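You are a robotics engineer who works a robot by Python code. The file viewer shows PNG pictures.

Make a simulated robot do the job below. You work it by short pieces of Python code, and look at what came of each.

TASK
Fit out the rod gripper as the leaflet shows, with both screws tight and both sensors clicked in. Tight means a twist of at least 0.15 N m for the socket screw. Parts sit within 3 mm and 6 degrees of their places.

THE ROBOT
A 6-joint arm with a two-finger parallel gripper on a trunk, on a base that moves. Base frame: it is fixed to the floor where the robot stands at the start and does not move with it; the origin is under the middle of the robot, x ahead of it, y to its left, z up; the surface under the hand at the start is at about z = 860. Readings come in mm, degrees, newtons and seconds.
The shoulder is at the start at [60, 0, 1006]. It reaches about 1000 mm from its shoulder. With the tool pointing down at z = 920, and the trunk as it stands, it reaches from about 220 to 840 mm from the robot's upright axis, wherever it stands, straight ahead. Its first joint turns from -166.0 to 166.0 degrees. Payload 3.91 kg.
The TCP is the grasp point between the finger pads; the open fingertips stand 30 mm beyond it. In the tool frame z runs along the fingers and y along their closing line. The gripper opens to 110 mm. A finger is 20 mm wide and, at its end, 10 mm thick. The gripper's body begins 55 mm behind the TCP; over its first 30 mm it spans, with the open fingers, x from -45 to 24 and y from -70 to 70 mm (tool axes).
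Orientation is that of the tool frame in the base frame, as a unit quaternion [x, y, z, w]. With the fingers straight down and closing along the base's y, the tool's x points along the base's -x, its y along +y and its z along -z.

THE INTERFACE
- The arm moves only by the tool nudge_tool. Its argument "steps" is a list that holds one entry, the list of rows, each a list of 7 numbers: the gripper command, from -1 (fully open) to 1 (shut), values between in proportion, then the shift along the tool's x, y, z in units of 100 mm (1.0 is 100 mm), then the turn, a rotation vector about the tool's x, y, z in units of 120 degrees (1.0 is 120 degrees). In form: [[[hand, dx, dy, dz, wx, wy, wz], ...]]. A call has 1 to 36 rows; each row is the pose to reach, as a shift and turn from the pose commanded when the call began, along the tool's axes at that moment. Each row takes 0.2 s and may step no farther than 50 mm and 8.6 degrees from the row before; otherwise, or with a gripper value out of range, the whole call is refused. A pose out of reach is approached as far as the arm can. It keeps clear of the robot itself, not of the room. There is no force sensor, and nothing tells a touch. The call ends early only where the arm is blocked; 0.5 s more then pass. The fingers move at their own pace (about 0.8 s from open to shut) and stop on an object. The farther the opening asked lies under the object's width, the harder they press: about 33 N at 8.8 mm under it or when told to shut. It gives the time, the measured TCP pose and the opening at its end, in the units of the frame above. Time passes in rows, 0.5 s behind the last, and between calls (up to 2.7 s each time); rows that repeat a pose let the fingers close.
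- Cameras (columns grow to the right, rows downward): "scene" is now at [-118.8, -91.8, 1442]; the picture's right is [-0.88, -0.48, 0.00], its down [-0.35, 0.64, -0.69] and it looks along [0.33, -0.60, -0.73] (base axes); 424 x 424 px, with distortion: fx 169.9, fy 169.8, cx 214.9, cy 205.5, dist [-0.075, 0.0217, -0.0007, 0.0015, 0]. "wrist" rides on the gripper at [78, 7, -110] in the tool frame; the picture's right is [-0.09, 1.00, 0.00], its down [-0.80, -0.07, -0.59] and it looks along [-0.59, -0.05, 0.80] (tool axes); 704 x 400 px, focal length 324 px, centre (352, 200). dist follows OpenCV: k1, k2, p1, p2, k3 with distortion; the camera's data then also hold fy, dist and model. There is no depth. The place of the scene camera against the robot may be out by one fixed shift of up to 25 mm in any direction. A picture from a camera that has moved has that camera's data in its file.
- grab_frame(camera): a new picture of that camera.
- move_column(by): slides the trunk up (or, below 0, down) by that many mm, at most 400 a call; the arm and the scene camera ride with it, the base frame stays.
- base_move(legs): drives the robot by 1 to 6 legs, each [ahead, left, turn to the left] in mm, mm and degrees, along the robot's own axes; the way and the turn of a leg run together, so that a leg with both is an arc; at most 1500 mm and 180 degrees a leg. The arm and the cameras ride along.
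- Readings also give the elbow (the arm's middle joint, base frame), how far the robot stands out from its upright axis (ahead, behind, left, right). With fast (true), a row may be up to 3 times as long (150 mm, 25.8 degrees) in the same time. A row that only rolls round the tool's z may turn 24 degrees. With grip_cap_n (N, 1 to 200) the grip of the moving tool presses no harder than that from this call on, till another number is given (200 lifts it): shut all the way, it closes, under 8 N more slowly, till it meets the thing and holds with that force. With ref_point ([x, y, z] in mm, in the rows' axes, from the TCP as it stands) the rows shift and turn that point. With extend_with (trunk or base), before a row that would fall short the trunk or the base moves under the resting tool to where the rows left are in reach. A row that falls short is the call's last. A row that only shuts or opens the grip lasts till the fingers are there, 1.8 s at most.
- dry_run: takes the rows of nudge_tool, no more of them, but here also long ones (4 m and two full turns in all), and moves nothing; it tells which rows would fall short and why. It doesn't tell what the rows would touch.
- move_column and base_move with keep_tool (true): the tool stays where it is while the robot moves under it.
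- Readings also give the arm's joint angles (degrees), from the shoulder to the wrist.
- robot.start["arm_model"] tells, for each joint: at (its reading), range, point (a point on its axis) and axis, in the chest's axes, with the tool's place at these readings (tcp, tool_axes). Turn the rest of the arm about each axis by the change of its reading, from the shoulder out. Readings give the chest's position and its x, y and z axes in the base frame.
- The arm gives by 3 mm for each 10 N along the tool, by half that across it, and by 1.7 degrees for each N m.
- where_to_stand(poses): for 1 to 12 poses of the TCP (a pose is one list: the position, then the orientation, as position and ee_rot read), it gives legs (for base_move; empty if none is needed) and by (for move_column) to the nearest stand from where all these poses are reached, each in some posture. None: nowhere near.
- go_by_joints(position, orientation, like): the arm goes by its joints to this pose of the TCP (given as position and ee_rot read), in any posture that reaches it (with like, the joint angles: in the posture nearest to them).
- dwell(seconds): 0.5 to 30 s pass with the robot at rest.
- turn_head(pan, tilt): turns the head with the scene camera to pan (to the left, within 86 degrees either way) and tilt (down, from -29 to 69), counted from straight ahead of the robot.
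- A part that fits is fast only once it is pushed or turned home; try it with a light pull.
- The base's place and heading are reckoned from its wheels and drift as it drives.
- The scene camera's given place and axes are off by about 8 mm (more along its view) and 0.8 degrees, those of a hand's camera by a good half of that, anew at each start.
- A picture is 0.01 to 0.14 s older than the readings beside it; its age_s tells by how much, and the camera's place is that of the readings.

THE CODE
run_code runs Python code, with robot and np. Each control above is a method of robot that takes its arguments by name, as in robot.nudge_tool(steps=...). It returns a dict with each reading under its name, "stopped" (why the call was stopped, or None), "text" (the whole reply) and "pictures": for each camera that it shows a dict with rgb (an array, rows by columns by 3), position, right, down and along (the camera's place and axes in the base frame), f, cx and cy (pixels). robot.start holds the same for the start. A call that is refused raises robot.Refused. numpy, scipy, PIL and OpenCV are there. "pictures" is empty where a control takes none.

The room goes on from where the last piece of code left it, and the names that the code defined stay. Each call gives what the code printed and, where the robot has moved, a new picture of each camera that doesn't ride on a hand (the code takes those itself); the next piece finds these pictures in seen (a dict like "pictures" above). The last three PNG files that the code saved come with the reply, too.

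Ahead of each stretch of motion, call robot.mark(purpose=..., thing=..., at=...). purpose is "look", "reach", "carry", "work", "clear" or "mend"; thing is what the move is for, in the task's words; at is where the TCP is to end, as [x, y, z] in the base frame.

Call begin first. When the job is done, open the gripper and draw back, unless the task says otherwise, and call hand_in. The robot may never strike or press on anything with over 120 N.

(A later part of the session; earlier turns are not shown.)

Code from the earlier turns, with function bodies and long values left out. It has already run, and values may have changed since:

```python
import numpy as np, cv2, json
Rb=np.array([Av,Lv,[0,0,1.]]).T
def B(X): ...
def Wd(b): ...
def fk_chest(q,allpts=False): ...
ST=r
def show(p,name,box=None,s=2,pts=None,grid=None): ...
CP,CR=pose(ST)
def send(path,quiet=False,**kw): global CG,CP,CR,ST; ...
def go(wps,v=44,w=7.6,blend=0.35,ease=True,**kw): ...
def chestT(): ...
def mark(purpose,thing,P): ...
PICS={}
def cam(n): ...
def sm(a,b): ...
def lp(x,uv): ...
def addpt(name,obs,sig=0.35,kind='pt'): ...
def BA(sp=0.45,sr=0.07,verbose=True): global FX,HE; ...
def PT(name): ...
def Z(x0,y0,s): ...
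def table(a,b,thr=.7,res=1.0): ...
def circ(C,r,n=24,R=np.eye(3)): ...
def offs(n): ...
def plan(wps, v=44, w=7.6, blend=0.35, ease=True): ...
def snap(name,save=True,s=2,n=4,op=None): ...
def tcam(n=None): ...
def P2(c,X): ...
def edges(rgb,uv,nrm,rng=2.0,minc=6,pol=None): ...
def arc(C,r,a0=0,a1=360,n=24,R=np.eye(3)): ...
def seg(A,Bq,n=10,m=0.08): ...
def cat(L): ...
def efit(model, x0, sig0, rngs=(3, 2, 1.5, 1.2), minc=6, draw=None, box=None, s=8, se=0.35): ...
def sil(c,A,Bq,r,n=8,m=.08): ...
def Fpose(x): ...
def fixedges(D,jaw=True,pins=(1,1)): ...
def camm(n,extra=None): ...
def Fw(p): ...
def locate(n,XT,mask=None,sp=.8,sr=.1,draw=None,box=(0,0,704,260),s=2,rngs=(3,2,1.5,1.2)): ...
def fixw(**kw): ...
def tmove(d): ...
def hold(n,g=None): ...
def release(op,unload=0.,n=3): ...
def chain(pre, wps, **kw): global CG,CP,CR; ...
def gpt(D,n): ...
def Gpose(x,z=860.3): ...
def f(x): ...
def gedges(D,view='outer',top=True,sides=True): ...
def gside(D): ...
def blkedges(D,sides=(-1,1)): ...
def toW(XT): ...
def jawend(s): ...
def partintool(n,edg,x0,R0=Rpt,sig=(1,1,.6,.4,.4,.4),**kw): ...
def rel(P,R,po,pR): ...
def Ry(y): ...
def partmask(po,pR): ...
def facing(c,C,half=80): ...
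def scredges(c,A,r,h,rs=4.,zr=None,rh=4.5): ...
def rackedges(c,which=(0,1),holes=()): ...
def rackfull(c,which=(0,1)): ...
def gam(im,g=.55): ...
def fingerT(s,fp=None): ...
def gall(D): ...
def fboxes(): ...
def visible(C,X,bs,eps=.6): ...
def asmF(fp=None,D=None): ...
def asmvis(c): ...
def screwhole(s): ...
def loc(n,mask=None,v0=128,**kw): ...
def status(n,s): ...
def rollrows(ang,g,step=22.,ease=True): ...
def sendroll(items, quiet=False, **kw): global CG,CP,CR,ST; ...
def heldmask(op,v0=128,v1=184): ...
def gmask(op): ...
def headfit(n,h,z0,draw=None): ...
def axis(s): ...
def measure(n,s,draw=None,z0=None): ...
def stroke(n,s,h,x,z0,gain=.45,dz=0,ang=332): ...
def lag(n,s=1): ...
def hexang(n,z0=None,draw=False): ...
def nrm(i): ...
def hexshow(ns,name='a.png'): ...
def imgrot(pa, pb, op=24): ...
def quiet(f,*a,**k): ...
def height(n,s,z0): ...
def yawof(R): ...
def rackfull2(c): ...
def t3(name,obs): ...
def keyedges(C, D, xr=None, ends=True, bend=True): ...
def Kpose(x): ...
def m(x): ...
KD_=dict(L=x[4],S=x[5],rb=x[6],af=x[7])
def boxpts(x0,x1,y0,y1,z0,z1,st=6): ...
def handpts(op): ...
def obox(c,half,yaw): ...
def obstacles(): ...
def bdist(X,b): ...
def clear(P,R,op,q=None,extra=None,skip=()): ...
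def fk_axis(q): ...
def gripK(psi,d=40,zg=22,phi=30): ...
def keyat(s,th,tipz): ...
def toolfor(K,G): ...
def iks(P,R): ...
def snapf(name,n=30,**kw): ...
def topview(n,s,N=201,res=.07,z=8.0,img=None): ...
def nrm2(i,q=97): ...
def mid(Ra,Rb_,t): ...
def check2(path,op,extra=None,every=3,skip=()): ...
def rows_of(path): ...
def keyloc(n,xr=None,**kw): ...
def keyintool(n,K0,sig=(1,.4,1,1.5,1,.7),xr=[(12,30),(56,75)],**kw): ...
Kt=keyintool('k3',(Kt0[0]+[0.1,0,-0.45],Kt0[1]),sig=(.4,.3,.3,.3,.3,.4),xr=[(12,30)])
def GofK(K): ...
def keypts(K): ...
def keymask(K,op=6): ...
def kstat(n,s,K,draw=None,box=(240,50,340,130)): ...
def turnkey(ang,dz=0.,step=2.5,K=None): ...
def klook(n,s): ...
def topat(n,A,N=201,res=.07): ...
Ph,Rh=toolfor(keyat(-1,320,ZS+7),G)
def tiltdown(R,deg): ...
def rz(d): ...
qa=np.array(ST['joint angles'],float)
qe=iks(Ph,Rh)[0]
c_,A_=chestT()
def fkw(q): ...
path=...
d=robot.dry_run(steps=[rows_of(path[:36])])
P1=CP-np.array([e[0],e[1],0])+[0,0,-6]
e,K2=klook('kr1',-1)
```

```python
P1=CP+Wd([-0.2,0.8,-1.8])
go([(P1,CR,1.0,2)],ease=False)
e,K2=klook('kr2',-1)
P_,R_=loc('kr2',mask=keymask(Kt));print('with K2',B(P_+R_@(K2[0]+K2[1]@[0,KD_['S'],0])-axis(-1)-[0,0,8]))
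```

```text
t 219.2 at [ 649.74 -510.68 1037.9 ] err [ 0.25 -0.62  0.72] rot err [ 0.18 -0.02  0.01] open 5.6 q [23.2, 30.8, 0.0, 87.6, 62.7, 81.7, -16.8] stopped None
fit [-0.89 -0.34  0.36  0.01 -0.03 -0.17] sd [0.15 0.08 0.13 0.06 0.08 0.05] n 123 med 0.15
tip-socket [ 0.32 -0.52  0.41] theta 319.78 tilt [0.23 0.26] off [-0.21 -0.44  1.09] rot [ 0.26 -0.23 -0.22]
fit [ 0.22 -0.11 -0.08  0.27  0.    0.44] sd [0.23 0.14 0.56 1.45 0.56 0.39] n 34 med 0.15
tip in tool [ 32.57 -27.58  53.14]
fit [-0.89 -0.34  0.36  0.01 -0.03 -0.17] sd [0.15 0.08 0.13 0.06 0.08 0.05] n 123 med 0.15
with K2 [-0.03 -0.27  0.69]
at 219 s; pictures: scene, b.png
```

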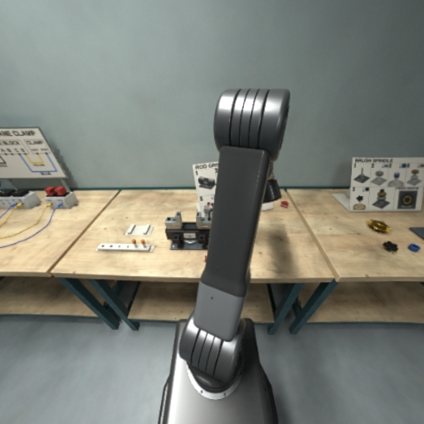

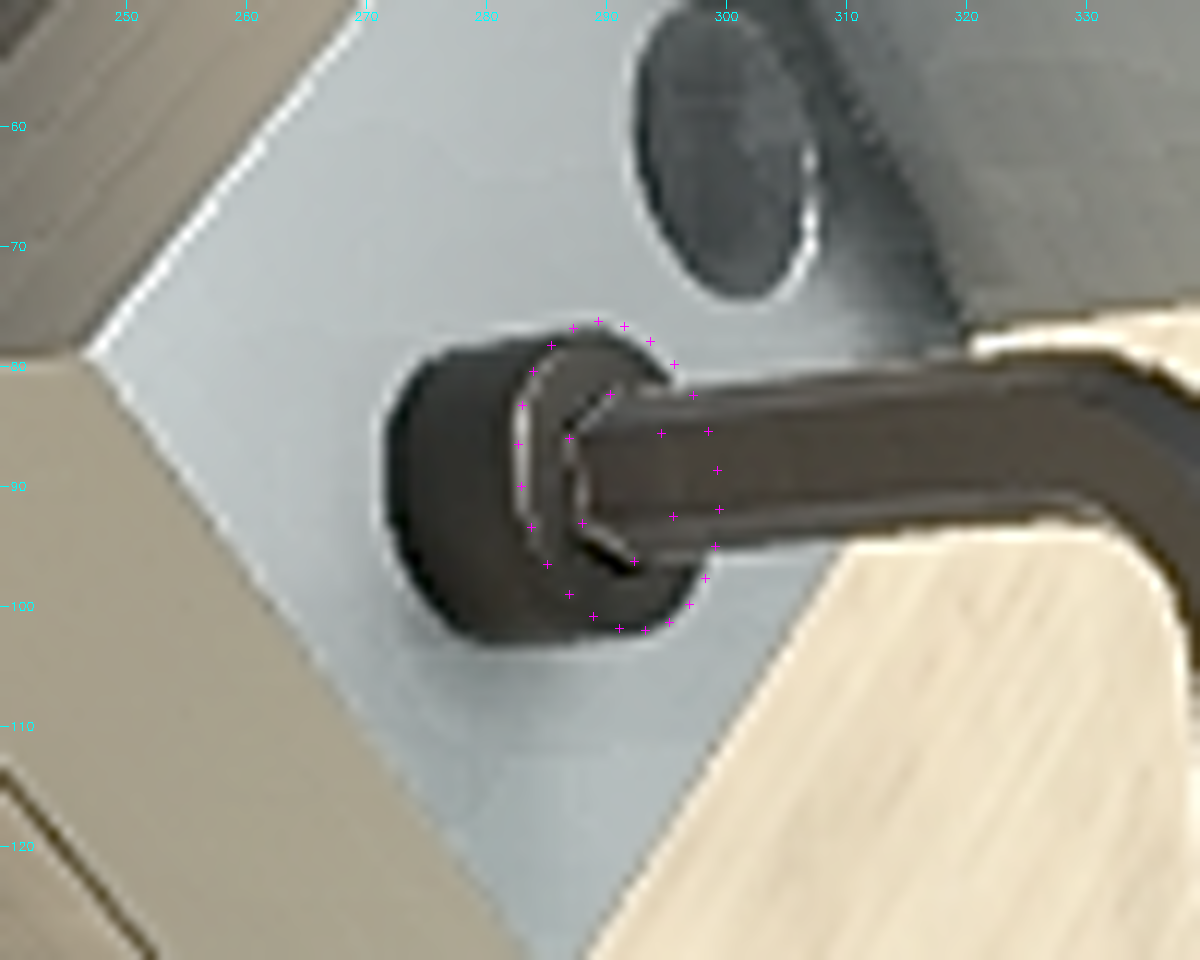

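```python
P1=CP+Wd([0.15,0.1,-5.6])
go([(P1,CR,1.0,2)],ease=False)
e,K2=klook('kr3',-1)
```

```text
t 220.0 at [ 649.85 -510.98 1037.1 ] err [ 0.2  -1.02  5.52] rot err [ 0.88  0.14 -0.17] open 5.6 q [23.4, 31.4, 0.0, 87.6, 63.2, 82.0, -17.0] stopped None
fit [-0.75  0.01 -0.59 -0.02 -0.12 -0.16] sd [0.15 0.08 0.13 0.05 0.07 0.05] n 123 med 0.14
tip-socket [ 0.41 -0.29 -0.88] theta 319.63 tilt [-0.01  0.97] off [-0.21 -0.9   4.72] rot [ 0.97  0.01 -0.37]
fit [ 0.14 -0.23 -0.13  1.72  0.18  1.32] sd [0.22 0.14 0.55 1.47 0.53 0.37] n 34 med 0.15
tip in tool [ 32.77 -26.67  53.72]
at 220 s; pictures: scene, b.png
```

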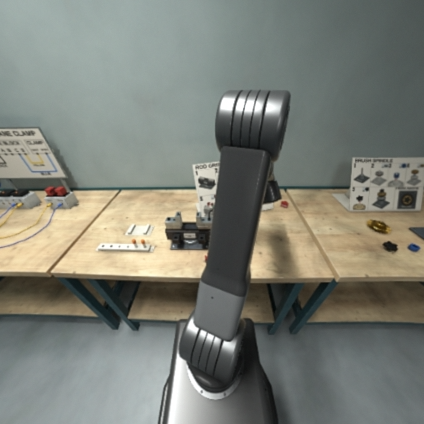

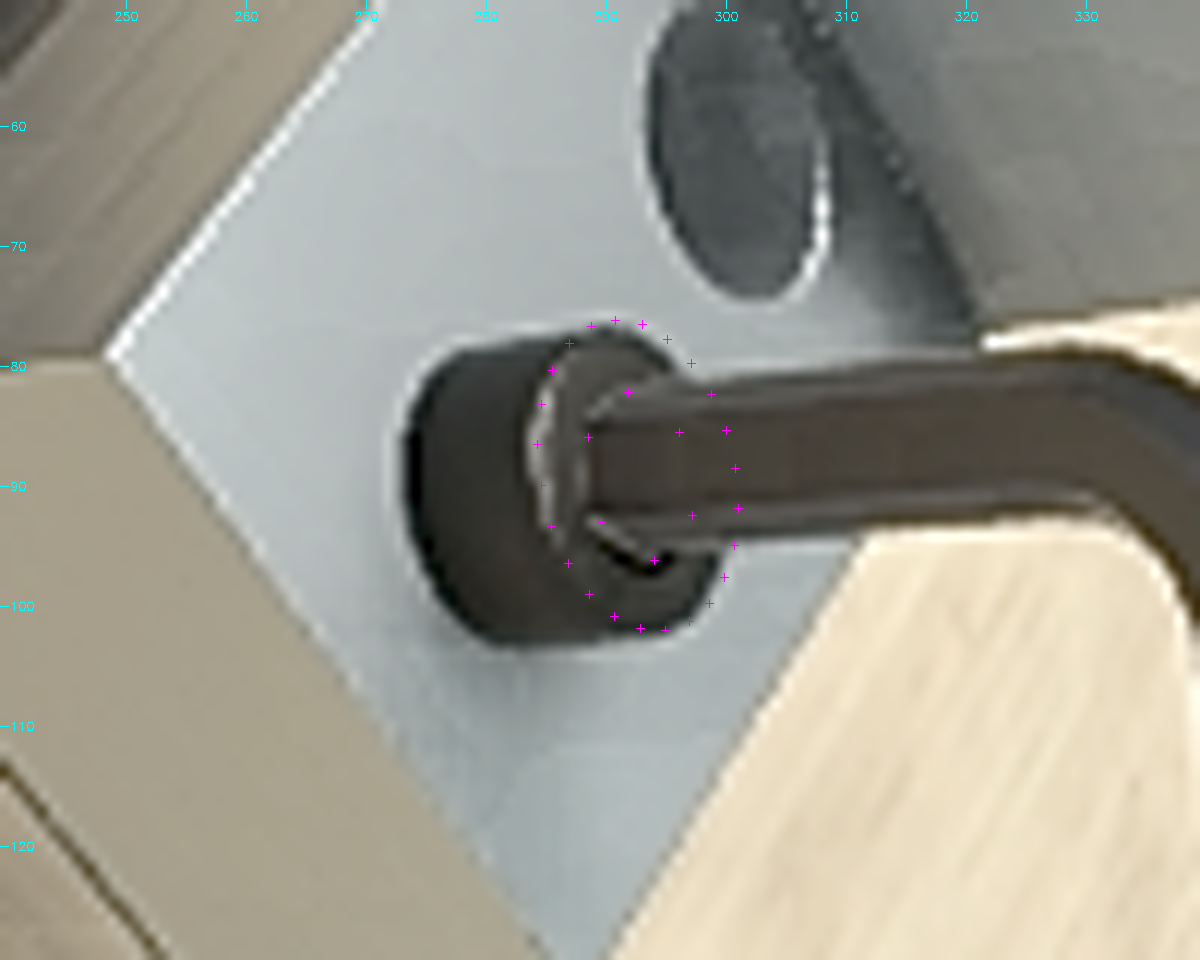

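```python
snapf('kr3',n=30)
def crop(n,box,s=24,g=.5):
    im=PICS[n]['f32'];x0,y0,x1,y1=box
    c=np.clip(im[y0:y1,x0:x1]/255,0,1)**g
    return cv2.resize((c*255).astype(np.uint8),None,fx=s,fy=s,interpolation=cv2.INTER_CUBIC)
from PIL import Image
Image.fromarray(np.hstack([crop('kr0',(266,77,294,111),18),crop('kr2',(278,73,306,107),18),crop('kr3',(279,73,307,107),18)])).save('a.png')
c=cam('kr3');A=axis(-1)+[0,0,8]
for d in ([1,0,0],[0,1,0],[0,0,1]): print(d,(P2(c,np.array([A+Wd(d)]))-P2(c,np.array([A]))).round(2))
```

```text
[1, 0, 0] [[1.03 1.54]]
[0, 1, 0] [[ 0.81 -1.3 ]]
[0, 0, 1] [[ 1.45 -0.2 ]]
at 220 s; pictures: a.png
```

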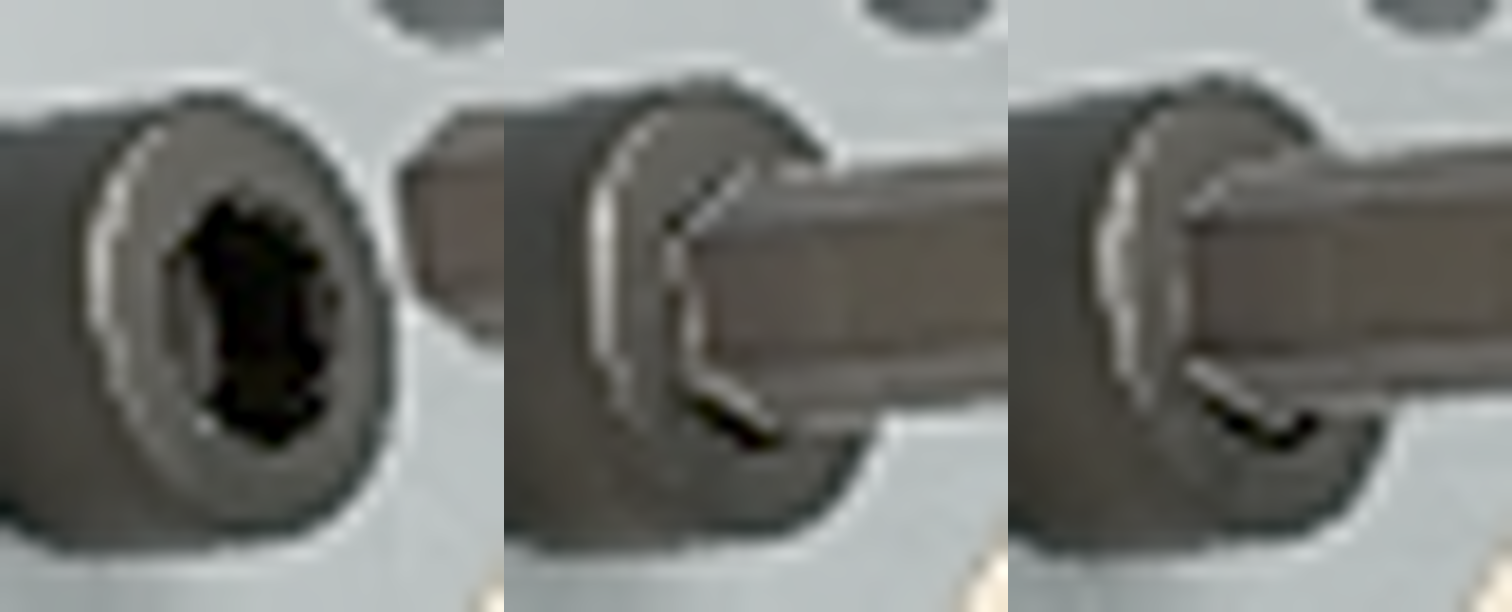

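```python
P0_=CP.copy()
path=[(P0_+Wd([0.2,-0.1,3.2]),CR,1.0),(P0_+Wd([0.6,-0.35,3.4]),CR,1.0),(P0_+Wd([0.9,-0.5,3.2]),CR,1.0),(P0_+Wd([0.9,-0.5,2.2]),CR,1.0)]
send(path)
e,K2=klook('kr4',-1)
```

```text
t 221.0 at [ 650.21 -509.32 1035.6 ] err [-0.34  1.15  1.82] rot err [0.44 0.01 0.01] open 5.6 q [23.2, 31.2, 0.0, 87.5, 62.9, 81.7, -16.9] stopped None
fit [-0.61  0.25  0.14 -0.06 -0.07 -0.1 ] sd [0.15 0.08 0.13 0.06 0.08 0.06] n 117 med 0.14
tip-socket [ 1.14  0.01 -1.19] theta 319.73 tilt [0.08 0.48] off [-0.36  0.31  2.66] rot [ 0.48 -0.07 -0.27]
fit [ 0.18 -0.18 -0.24  1.79  0.03  1.18] sd [0.22 0.14 0.55 1.52 0.55 0.36] n 34 med 0.15
tip in tool [ 32.75 -26.75  53.57]
at 221 s; pictures: scene, b.png
```

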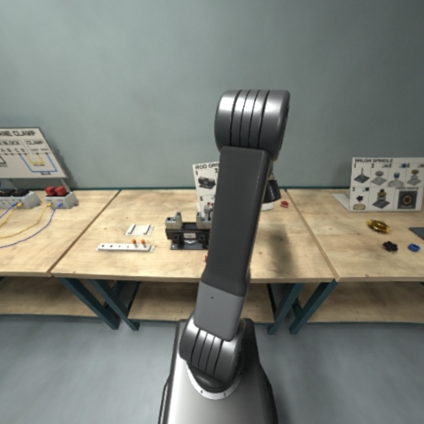

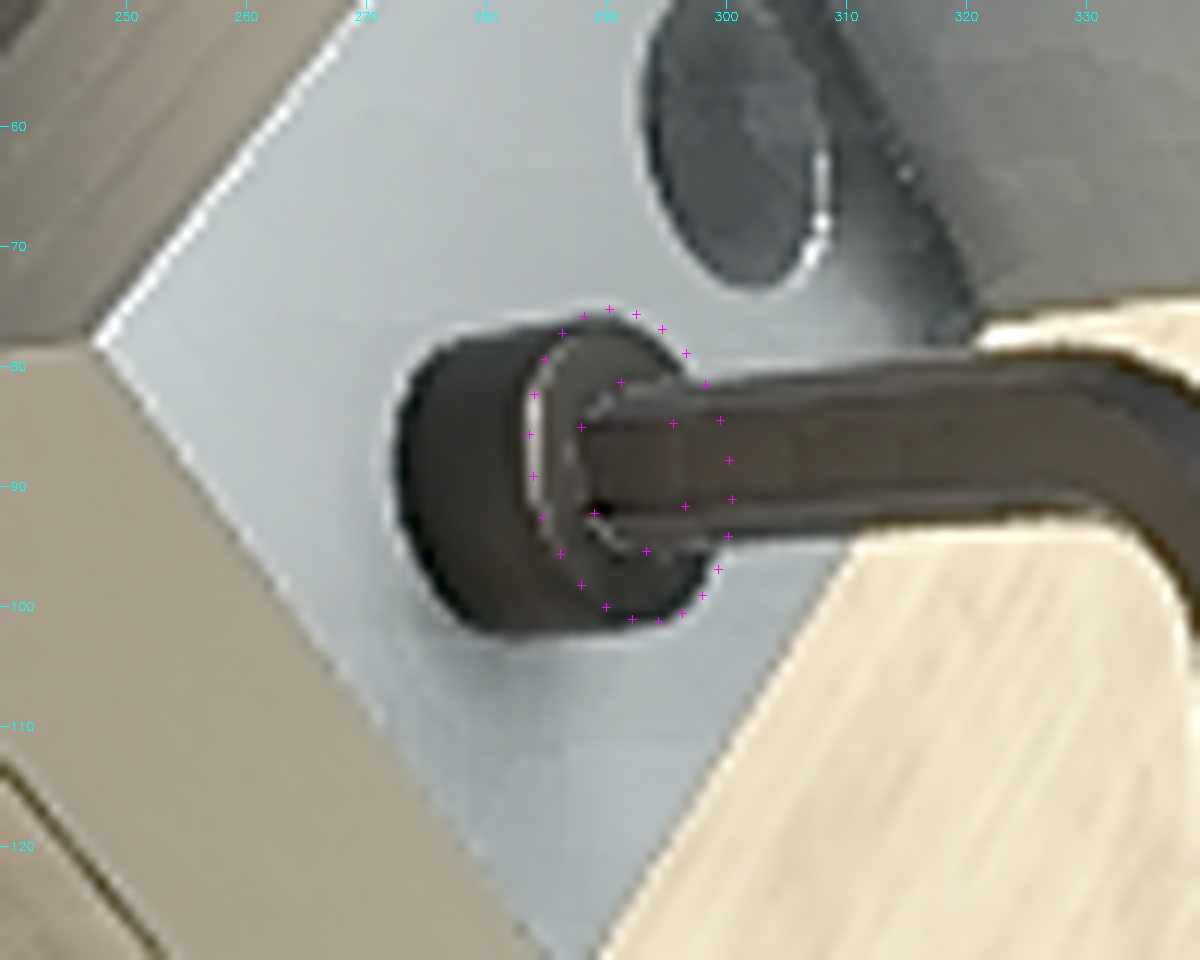

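```python
snapf('kr4',n=30)
Image.fromarray(np.hstack([crop('kr0',(266,77,294,111),18),crop('kr3',(279,73,307,107),18),crop('kr4',(279,72,307,106),18)])).save('a.png')
print([k for k in PICS if k.startswith('k')])
```

```text
['k1', 'k2', 'k3', 'k4', 'k5', 'k6', 'k7', 'k8', 'k9', 'k10', 'k11', 'k12', 'k13', 'k14', 'k15', 'k16', 'k17', 'kr0', 'kr1', 'kr2', 'kr3', 'kr4']
at 221 s; pictures: a.png
```

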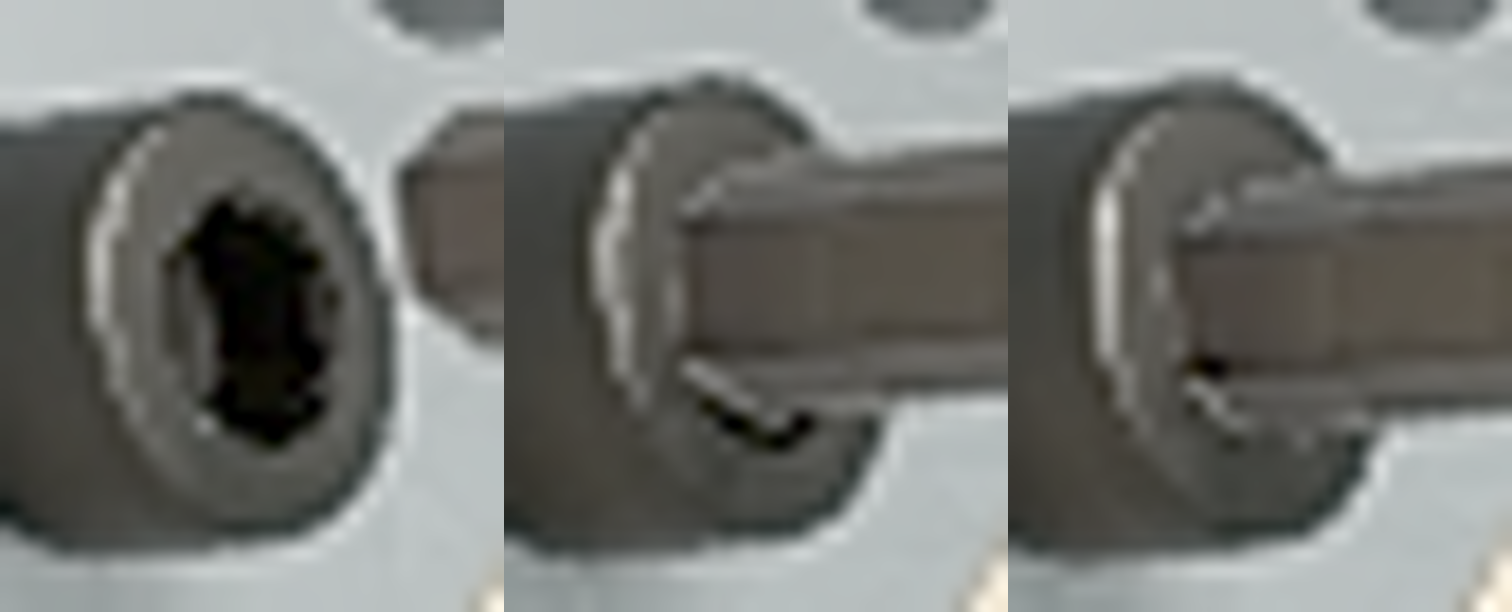

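```python
import io,contextlib
def kq(n,s):
    with contextlib.redirect_stdout(io.StringIO()):
        P,R=loc(n,mask=keymask(Kt));o,ro=offs(n)
        try: K2=keyintool(n,Kt,sig=(1,.4,.6,3,3,2),xr=[(12,30)],ends=False)
        except Exception: K2=Kt
    A=axis(s)+[0,0,8];Rk=R@Kt[1]
    t1=P+R@(Kt[0]+Kt[1]@[0,KD_['S'],0])-A;t2=P+R@(K2[0]+K2[1]@[0,KD_['S'],0])-A
    ex=B(Rk[:,0]);th=np.degrees(np.arctan2(ex[1],ex[0]))%360
    print(n,'th',th.round(1),'Kt(key axes)',(Rk.T@t1).round(2),'K2',(Rk.T@t2).round(2),'off',B(o),'rot',B(np.degrees(ro)))
for n in ['k%d'%i for i in range(5,18)]:
    try: kq(n,1)
    except Exception as ex: print(n,ex)
for n in ['kr0','kr1','kr2','kr3','kr4']: kq(n,-1)
```

```text
k5 th 202.8 Kt(key axes) [ 0.14 -2.63 -0.18] K2 [ 0.   -2.4   1.47] off [1.45 1.67 2.69] rot [-0.34 -0.26 -0.22]
k6 th 202.7 Kt(key axes) [ 1.13  0.33 -0.25] K2 [1.12 1.4  0.38] off [-0.11  1.35  4.26] rot [-0.32 -0.98 -0.27]
k7 th 202.7 Kt(key axes) [ 1.11  0.38 -0.22] K2 [0.87 1.09 0.37] off [-1.08  1.11  3.2 ] rot [-0.32 -0.99 -0.29]
k8 th 202.7 Kt(key axes) [0.14 0.79 0.28] K2 [-0.09  1.32  1.68] off [-0.6   0.92  2.89] rot [-0.3  -0.46 -0.32]
k9 th 202.9 Kt(key axes) [0.24 4.08 0.29] K2 [0.23 4.93 1.8 ] off [-0.65  0.66  3.11] rot [-0.45 -0.45 -0.09]
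k10 th 192.9 Kt(key axes) [0.25 5.   0.23] K2 [0.25 5.84 0.05] off [-0.41  0.84  3.13] rot [-0.55  0.01 -0.13]
k11 th 183.2 Kt(key axes) [0.07 5.1  0.58] K2 [0.18 5.93 0.56] off [-0.26  0.37  2.97] rot [-0.81  0.13  0.25]
k12 th 175.3 Kt(key axes) [0.15 5.12 0.85] K2 [0.12 5.47 2.98] off [-0.41  0.06  2.98] rot [-0.77  0.26  0.3 ]
k13 th 163.4 Kt(key axes) [0.11 5.03 0.84] K2 [0.19 5.52 2.42] off [-0.5   0.    3.13] rot [-0.61  0.43  0.37]
k14 th 153.2 Kt(key axes) [0.38 5.01 0.91] K2 [0.36 5.02 0.57] off [-0.62  0.18  3.32] rot [-0.47  0.75  0.2 ]
k15 th 159.6 Kt(key axes) [0.41 5.36 0.5 ] K2 [0.24 5.69 2.46] off [-0.31  0.84  2.83] rot [-0.39  0.34 -0.41]
k16 th 156.8 Kt(key axes) [0.45 5.25 0.32] K2 [0.08 5.05 0.28] off [-0.17  0.97  3.08] rot [-0.53  0.73 -0.18]
k17 th 157.0 Kt(key axes) [ -1.67 -12.91  -0.61] K2 [ -2.11 -13.04   0.63] off [1.88 0.49 1.35] rot [0.03 0.35 0.  ]
kr0 th 319.8 Kt(key axes) [-1.04 -8.    0.71] K2 [-1.53 -8.32  1.  ] off [-0.77  0.9   0.92] rot [ 0.23 -0.26 -0.24]
kr1 th 319.7 Kt(key axes) [ 1.16 -2.66 -0.59] K2 [ 0.64 -3.07 -0.59] off [-0.26 -0.31  1.56] rot [ 0.22 -0.21 -0.27]
kr2 th 319.8 Kt(key axes) [ 0.58 -0.41 -0.19] K2 [ 0.15 -0.69 -0.23] off [-0.21 -0.44  1.09] rot [ 0.26 -0.23 -0.22]
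kr3 th 319.6 Kt(key axes) [0.51 0.88 0.03] K2 [-0.3   0.09  0.93] off [-0.22 -0.91  4.72] rot [ 0.97  0.01 -0.37]
kr4 th 319.7 Kt(key axes) [0.87 1.18 0.74] K2 [0.12 0.35 1.42] off [-0.36  0.31  2.66] rot [ 0.48 -0.07 -0.27]
at 221 s; pictures: none, as the robot has not moved
```

```python
def keyrows(spec,K=None):
    K=K or Kt;tip=CP+CR@(K[0]+K[1]@[0,KD_['S'],0]);out=[]
    for ang,d in spec:
        Q=rz(-ang);out.append((tip+Q@(CP-tip)+Wd(d),Q@CR,1.0))
    return out
send(keyrows([(-1.5,[0,0,-0.7]),(1.5,[0,-0.1,-1.5]),(2.5,[0,-0.2,-2.3]),(1,[0,-0.2,-3])]))
e,K2=klook('kr5',-1);kq('kr5',-1)
```

```text
t 222.0 at [ 650.21 -510.96 1035.  ] err [0.47 0.13 4.22] rot err [ 0.72  0.24 -0.33] open 5.6 q [23.6, 31.1, 0.0, 88.1, 63.6, 81.2, -16.7] stopped None
fit [-1.17  0.41 -0.4  -0.01 -0.05 -0.05] sd [0.15 0.08 0.13 0.06 0.08 0.06] n 117 med 0.12
tip-socket [ 1.34 -0.01 -1.53] theta 318.57 tilt [-0.1   0.96] off [-0.17  0.06  4.84] rot [ 0.95  0.11 -0.44]
fit [ 0.15 -0.2  -0.15  0.82  0.06  1.59] sd [0.22 0.14 0.55 1.46 0.55 0.37] n 34 med 0.12
tip in tool [ 33.13 -26.79  53.18]
kr5 th 318.6 Kt(key axes) [1.03 1.53 0.86] K2 [0.06 0.48 1.08] off [-0.17  0.06  4.84] rot [ 0.95  0.11 -0.44]
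at 222 s; pictures: scene, b.png
```

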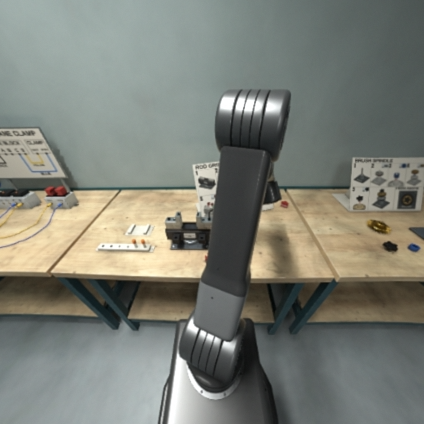

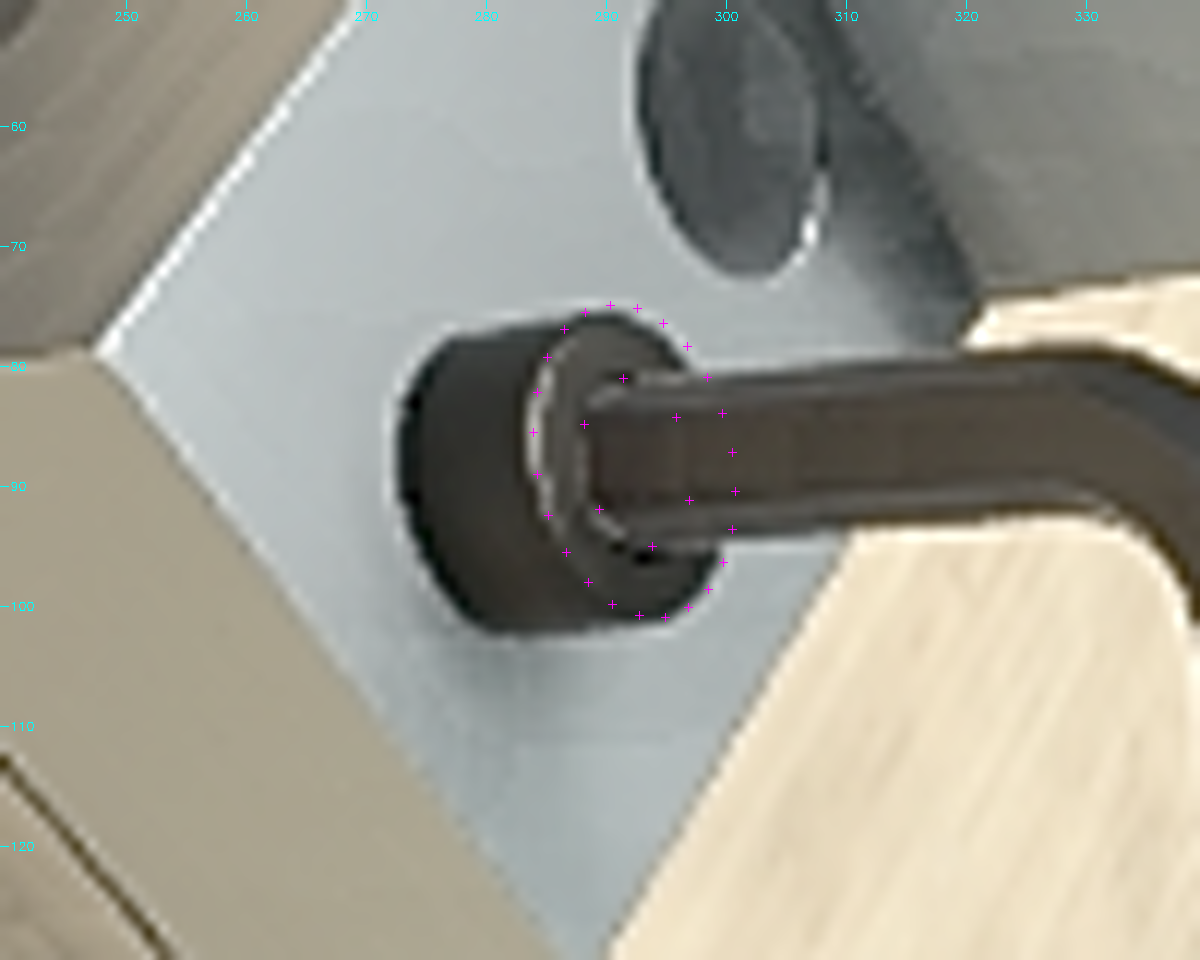

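```python
snapf('kr5',n=30)
def rect(n,A,half=8,N=500,g=.5,lo=0,hi=255):
    c=cam(n);t=np.linspace(-half,half,N);aa,ll=np.meshgrid(-t,-t,indexing='ij')
    X=A+np.stack([aa,ll,0*aa],-1).reshape(-1,3)@Rb.T
    uv=P2(c,X).reshape(N,N,2).astype(np.float32)
    im=PICS[n].get('f32',PICS[n]['rgb'].astype(np.float32))
    o=cv2.remap(im,uv[...,0],uv[...,1],cv2.INTER_CUBIC)
    o=(np.clip((o-lo)/(hi-lo),0,1)**g*255).astype(np.uint8).copy()
    return o
def hexdraw(o,th,r,half=8,col=(255,0,255),c=(0,0)):
    N=o.shape[0]
    for k in range(6):
        a=np.radians(th+60*k);x=N/2-(c[1]+r*np.sin(a))*N/2/half;y=N/2-(c[0]+r*np.cos(a))*N/2/half
        cv2.circle(o,(int(x),int(y)),3,col,-1)
    return o
A=axis(-1)+[0,0,7.6]
with contextlib.redirect_stdout(io.StringIO()): loc('kr5',mask=keymask(Kt))
Image.fromarray(np.vstack([np.hstack([hexdraw(rect(n,A,hi=140),20,3.6) for n in ns]) for ns in (('kr0','kr1','kr2'),('kr3','kr4','kr5'))])).save('a.png')
print([k for k in PICS])
```

```text
['leaf1', 'leaf2', 'fix1', 'rack1', 'w1', 'pin1a', 'pin1b', 'tmp', 'pin1c', 'pin1d', 'pin1e', 'pin1f', 'pin1g', 'pin1h', 'pin2b', 'pin2d', 'pin2f', 'pin2h', 'f1a', 'f1b', 'f1c', 'f1d', 'f1e', 'f2a', 'f2b', 'f2c', 'f2d', 'f2e', 's1a', 's1b', 's1c', 's1d', 's1e', 's1f', 's1ge', 's1g', 's1he', 's1h', 's1ie', 's1i', 's1j1', 's1j2', 's1j2b', 's1j3', 's1j4', 's1j5', 's2a', 's2c', 's2d', 's2e', 's2f', 's2ge', 's2g', 's2he', 's2h', 's2ie', 's2i', 's2je', 's2k', 'k1', 'k2', 'k3', 'k4', 'k5', 'k6', 'k7', 'k8', 'k9', 'k10', 'k11', 'k12', 'k13', 'k14', 'k15', 'k16', 'k17', 'kr0', 'kr1', 'kr2', 'kr3', 'kr4', 'kr5']
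at 222 s; pictures: a.png
```

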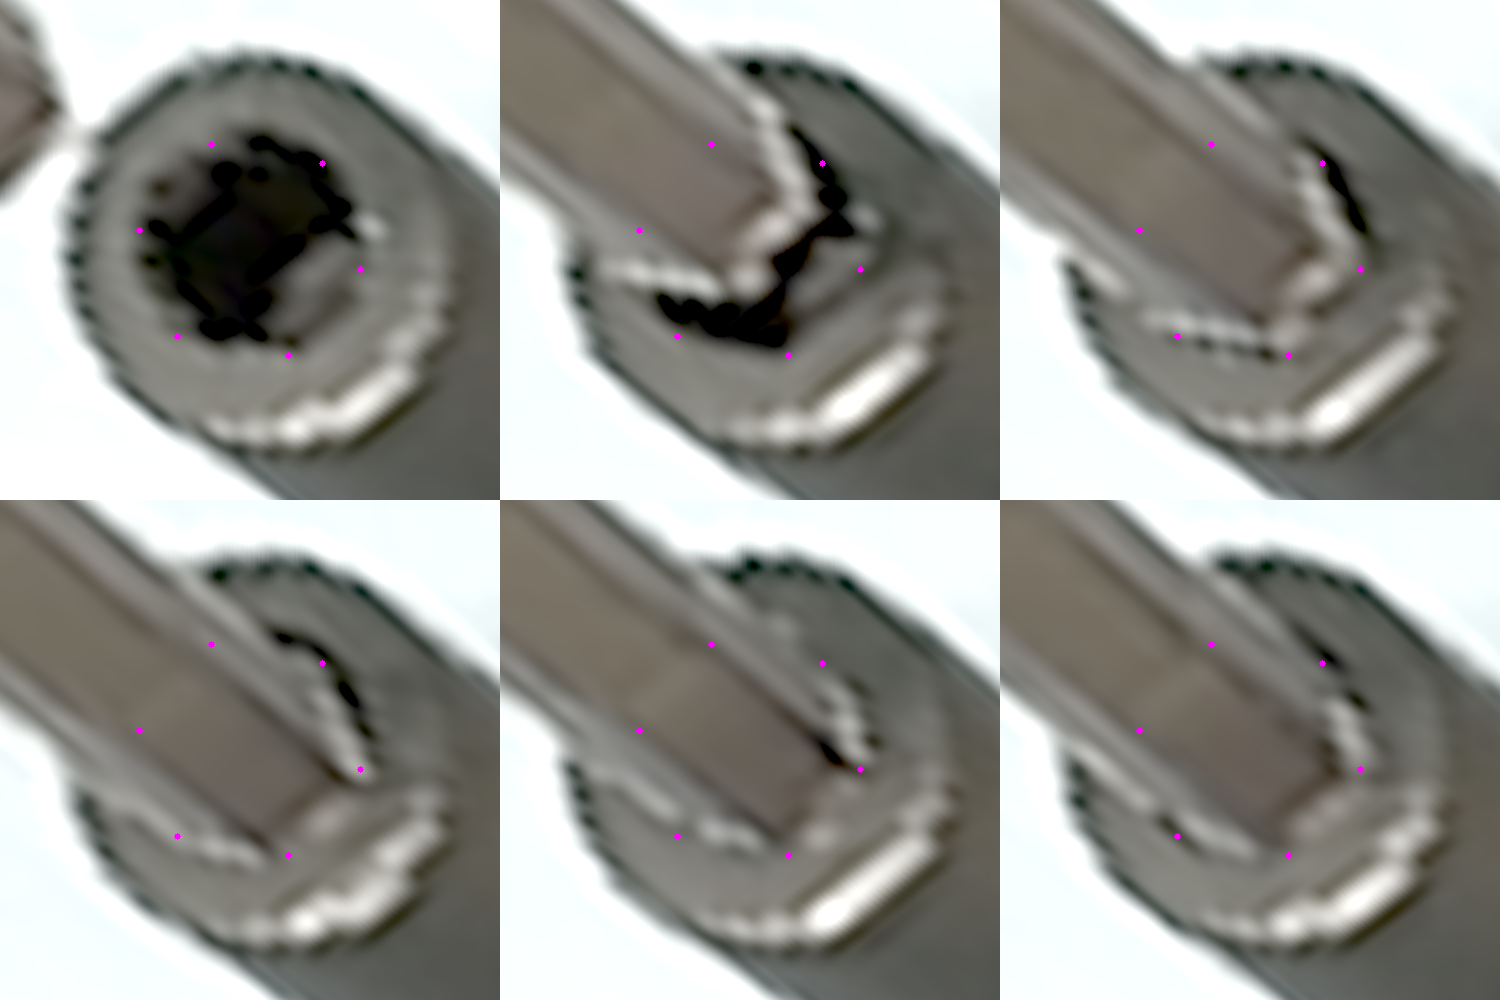

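```python
rows_=[]
for s in (-1,1):
    A=axis(s)+[0,0,7.8]
    for n in ['s1j5','s2a','s2c','s2ie','s2i','s2je','s2k','k1','k2','k3','k4','k5','k9','k14','k17','kr0']:
        c=cam(n);uv=P2(c,np.array([A]))[0];v=A-np.array(c['position'] if isinstance(c,dict) else c[0])
        print(s,n,uv.round(0),round(np.linalg.norm(v)),np.degrees(np.arcsin(-v[2]/np.linalg.norm(v))).round(0))
```

```text
-1 s1j5 [499. 321.] 280 30.0
-1 s2a [1480. 1007.] 318 9.0
-1 s2c [352. 134.] 199 65.0
-1 s2ie [349. 170.] 164 58.0
-1 s2i [349. 168.] 165 59.0
-1 s2je [350. 170.] 164 59.0
-1 s2k [348. 169.] 163 59.0
-1 k1 [ 954. 4483.] 348 8.0
-1 k2 [ 648. 2153.] 334 4.0
-1 k3 [ 836. 4785.] 341 10.0
-1 k4 [401. 168.] 325 23.0
-1 k5 [406. 166.] 323 22.0
-1 k9 [412. 167.] 320 21.0
-1 k14 [409.  -3.] 323 21.0
-1 k17 [394.  19.] 332 24.0
-1 kr0 [280.  94.] 186 43.0
1 s1j5 [350. 169.] 164 59.0
1 s2a [-3683. -1452.] 171 16.0
1 s2c [ 84. 160.] 269 42.0
1 s2ie [-62.  29.] 214 41.0
1 s2i [ 34. 195.] 246 35.0
1 s2je [-59.  27.] 215 41.0
1 s2k [-63.  27.] 215 40.0
1 k1 [ -144. -2339.] 185 16.0
1 k2 [ 2546. 10031.] 166 8.0
1 k3 [   66. -2153.] 177 19.0
1 k4 [281.  96.] 187 43.0
1 k5 [288.  91.] 183 42.0
1 k9 [297.  89.] 179 40.0
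1 k14 [298.  89.] 178 40.0
1 k17 [275.  96.] 191 44.0
1 kr0 [382. -53.] 320 24.0
at 222 s; pictures: none, as the robot has not moved
```

```python
Ar=axis(-1)+[0,0,7.8];Al=axis(1)+[0,0,7.8]
Image.fromarray(np.vstack([np.hstack([hexdraw(rect('s2k',Ar,hi=160,g=.7),20,3.6),hexdraw(rect('kr0',Ar,hi=160,g=.7),20,3.6),hexdraw(rect('s2je',Ar,hi=160,g=.7),20,3.6)]),
 np.hstack([hexdraw(rect('s1j5',Al,hi=160,g=.7),22,3.6),hexdraw(rect('k4',Al,hi=160,g=.7),22,3.6),hexdraw(rect('k17',Al,hi=160,g=.7),40,3.6)]),
 np.hstack([hexdraw(rect(n,Al,hi=160,g=.7),22,3.6) for n in ('k7','k8','k9')])])).save('a.png')
```

```text
at 222 s; pictures: a.png
```

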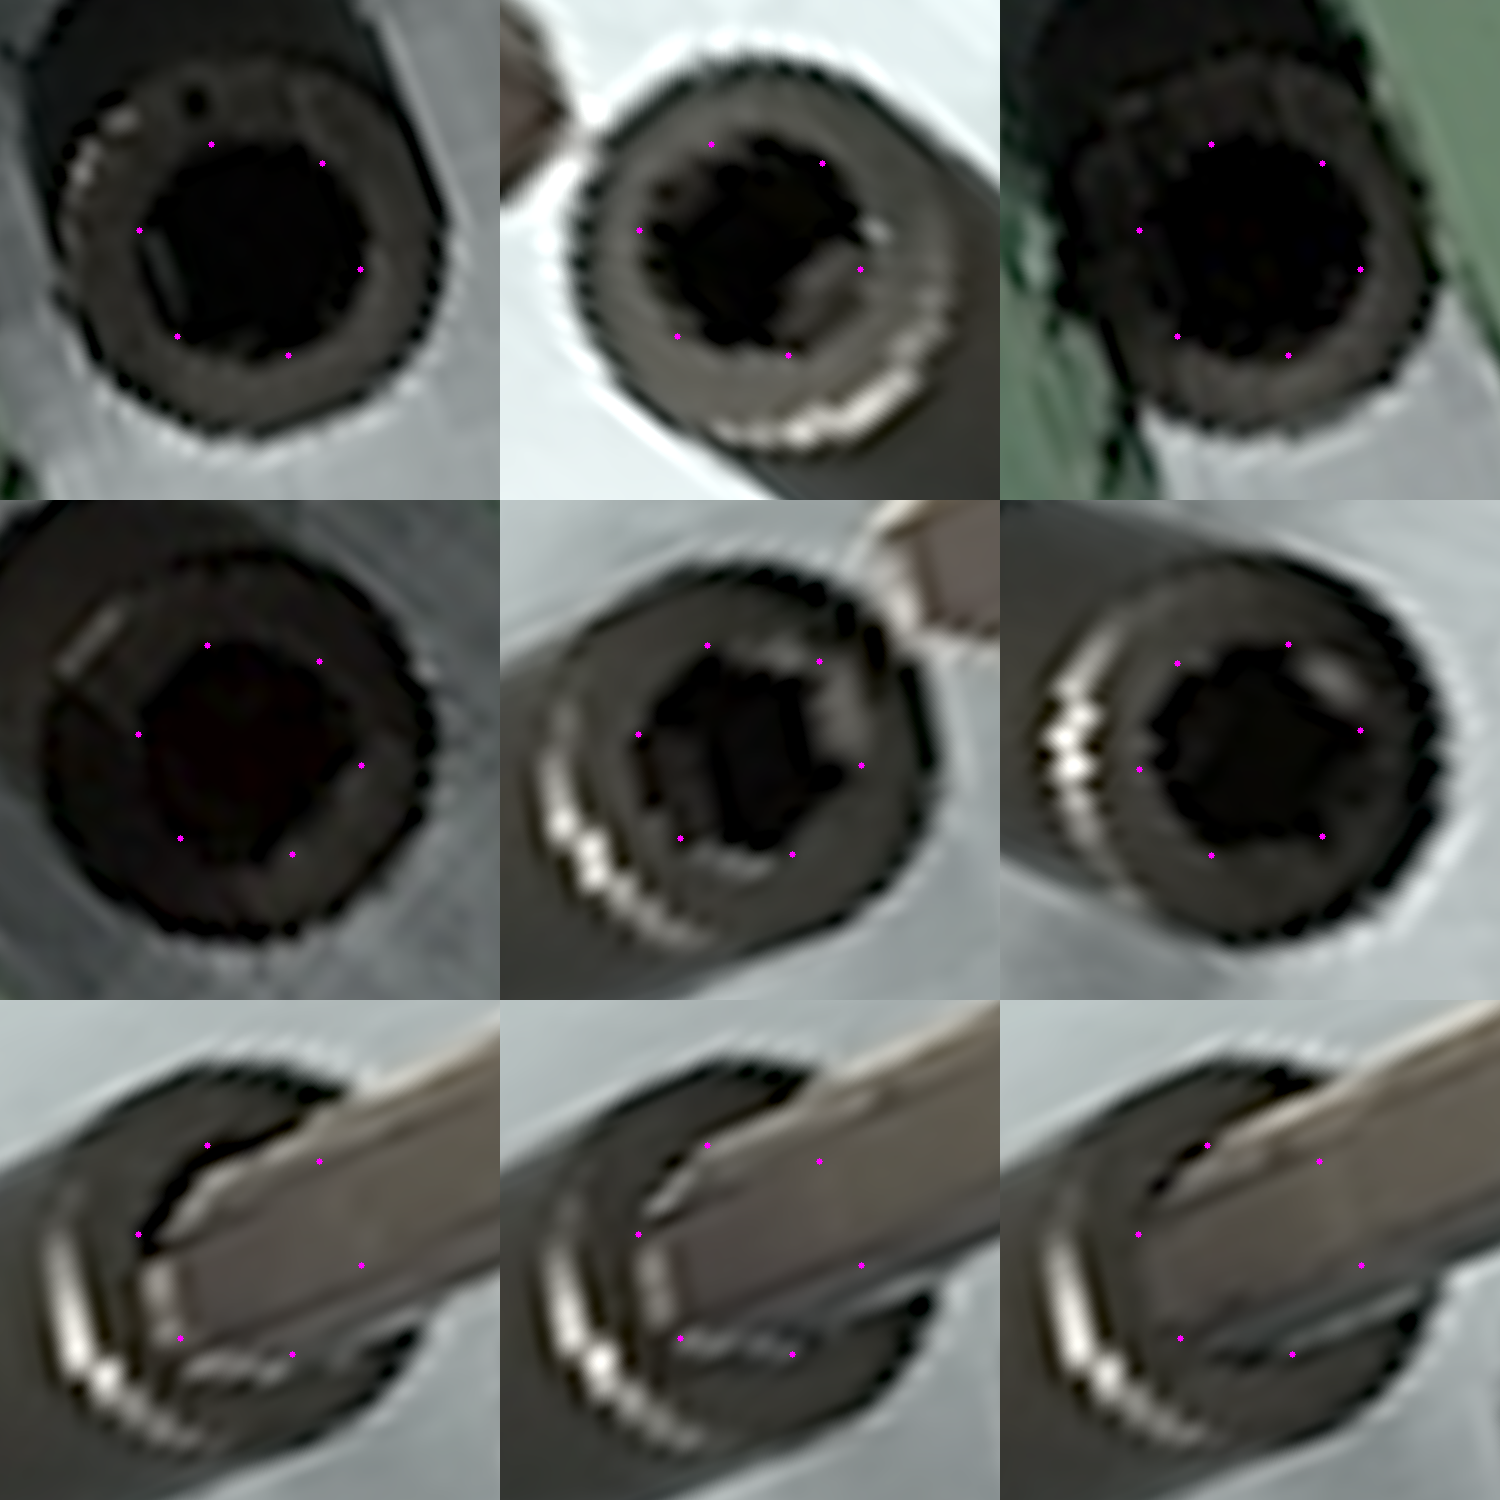

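```python
def crop2(n,box,s=11,g=.6):
    o=crop(n,box,s,g).copy();cv2.putText(o,n,(5,20),0,.7,(255,0,0),2)
    for u in range(box[0],box[2]):
        if u%5==0: cv2.line(o,(int((u-box[0]+.5)*s),o.shape[0]-12),(int((u-box[0]+.5)*s),o.shape[0]),(255,0,255),1)
    return o
bx=(270,73,304,107)
Image.fromarray(np.vstack([np.hstack([crop2(n,bx) for n in ns]) for ns in (('k4','k5','k6','k7'),('k8','k9','k16','k17'),('kr0','kr1','kr2','kr3'),('kr4','kr5','kr5','kr5'))])).save('a.png')
```

```text
at 222 s; pictures: a.png
```

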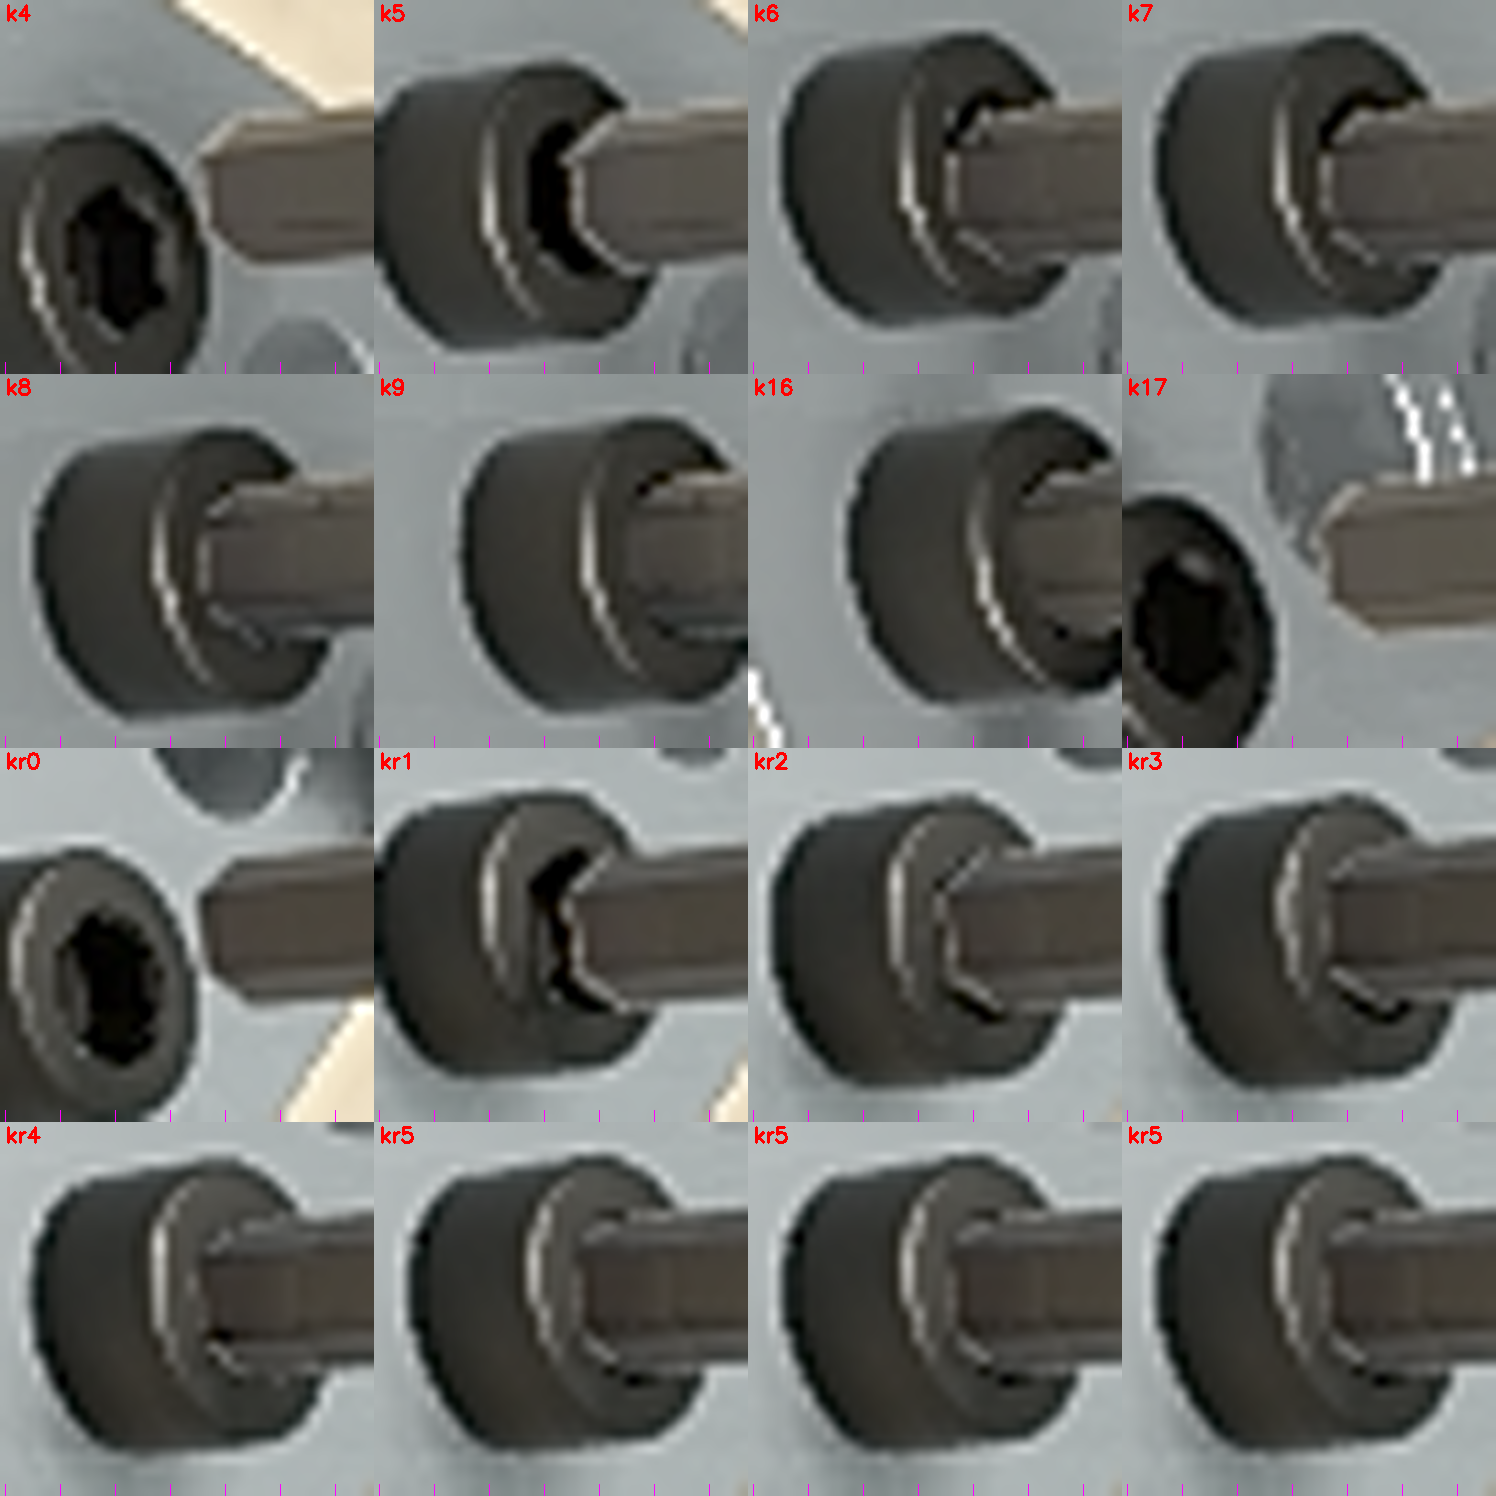

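```python
mark('mend','hex key on the rim of the right socket screw',CP+[0,0,-3])
send(keyrows([(-0.5,[0,0.2,2.5]),(-1,[0,0.7,4.6]),(-1,[0,0.7,4.4])]))
snapf('kr6',n=20);kq('kr6',-1)
Image.fromarray(np.hstack([crop2(n,bx) for n in ('k8','kr2','kr5','kr6')])).save('a.png')
```

```text
t 222.9 at [ 650.45 -508.49 1036.9 ] err [-0.09  1.47  1.72] rot err [ 0.11  0.1  -0.23] open 5.6 q [23.1, 31.0, 0.0, 87.6, 62.8, 81.4, -16.8] stopped None
kr6 th 319.6 Kt(key axes) [0.83 1.06 0.52] K2 [0.08 0.26 1.12] off [-0.72 -0.2   1.64] rot [ 0.2  -0.14 -0.44]
at 223 s; pictures: scene, a.png
```

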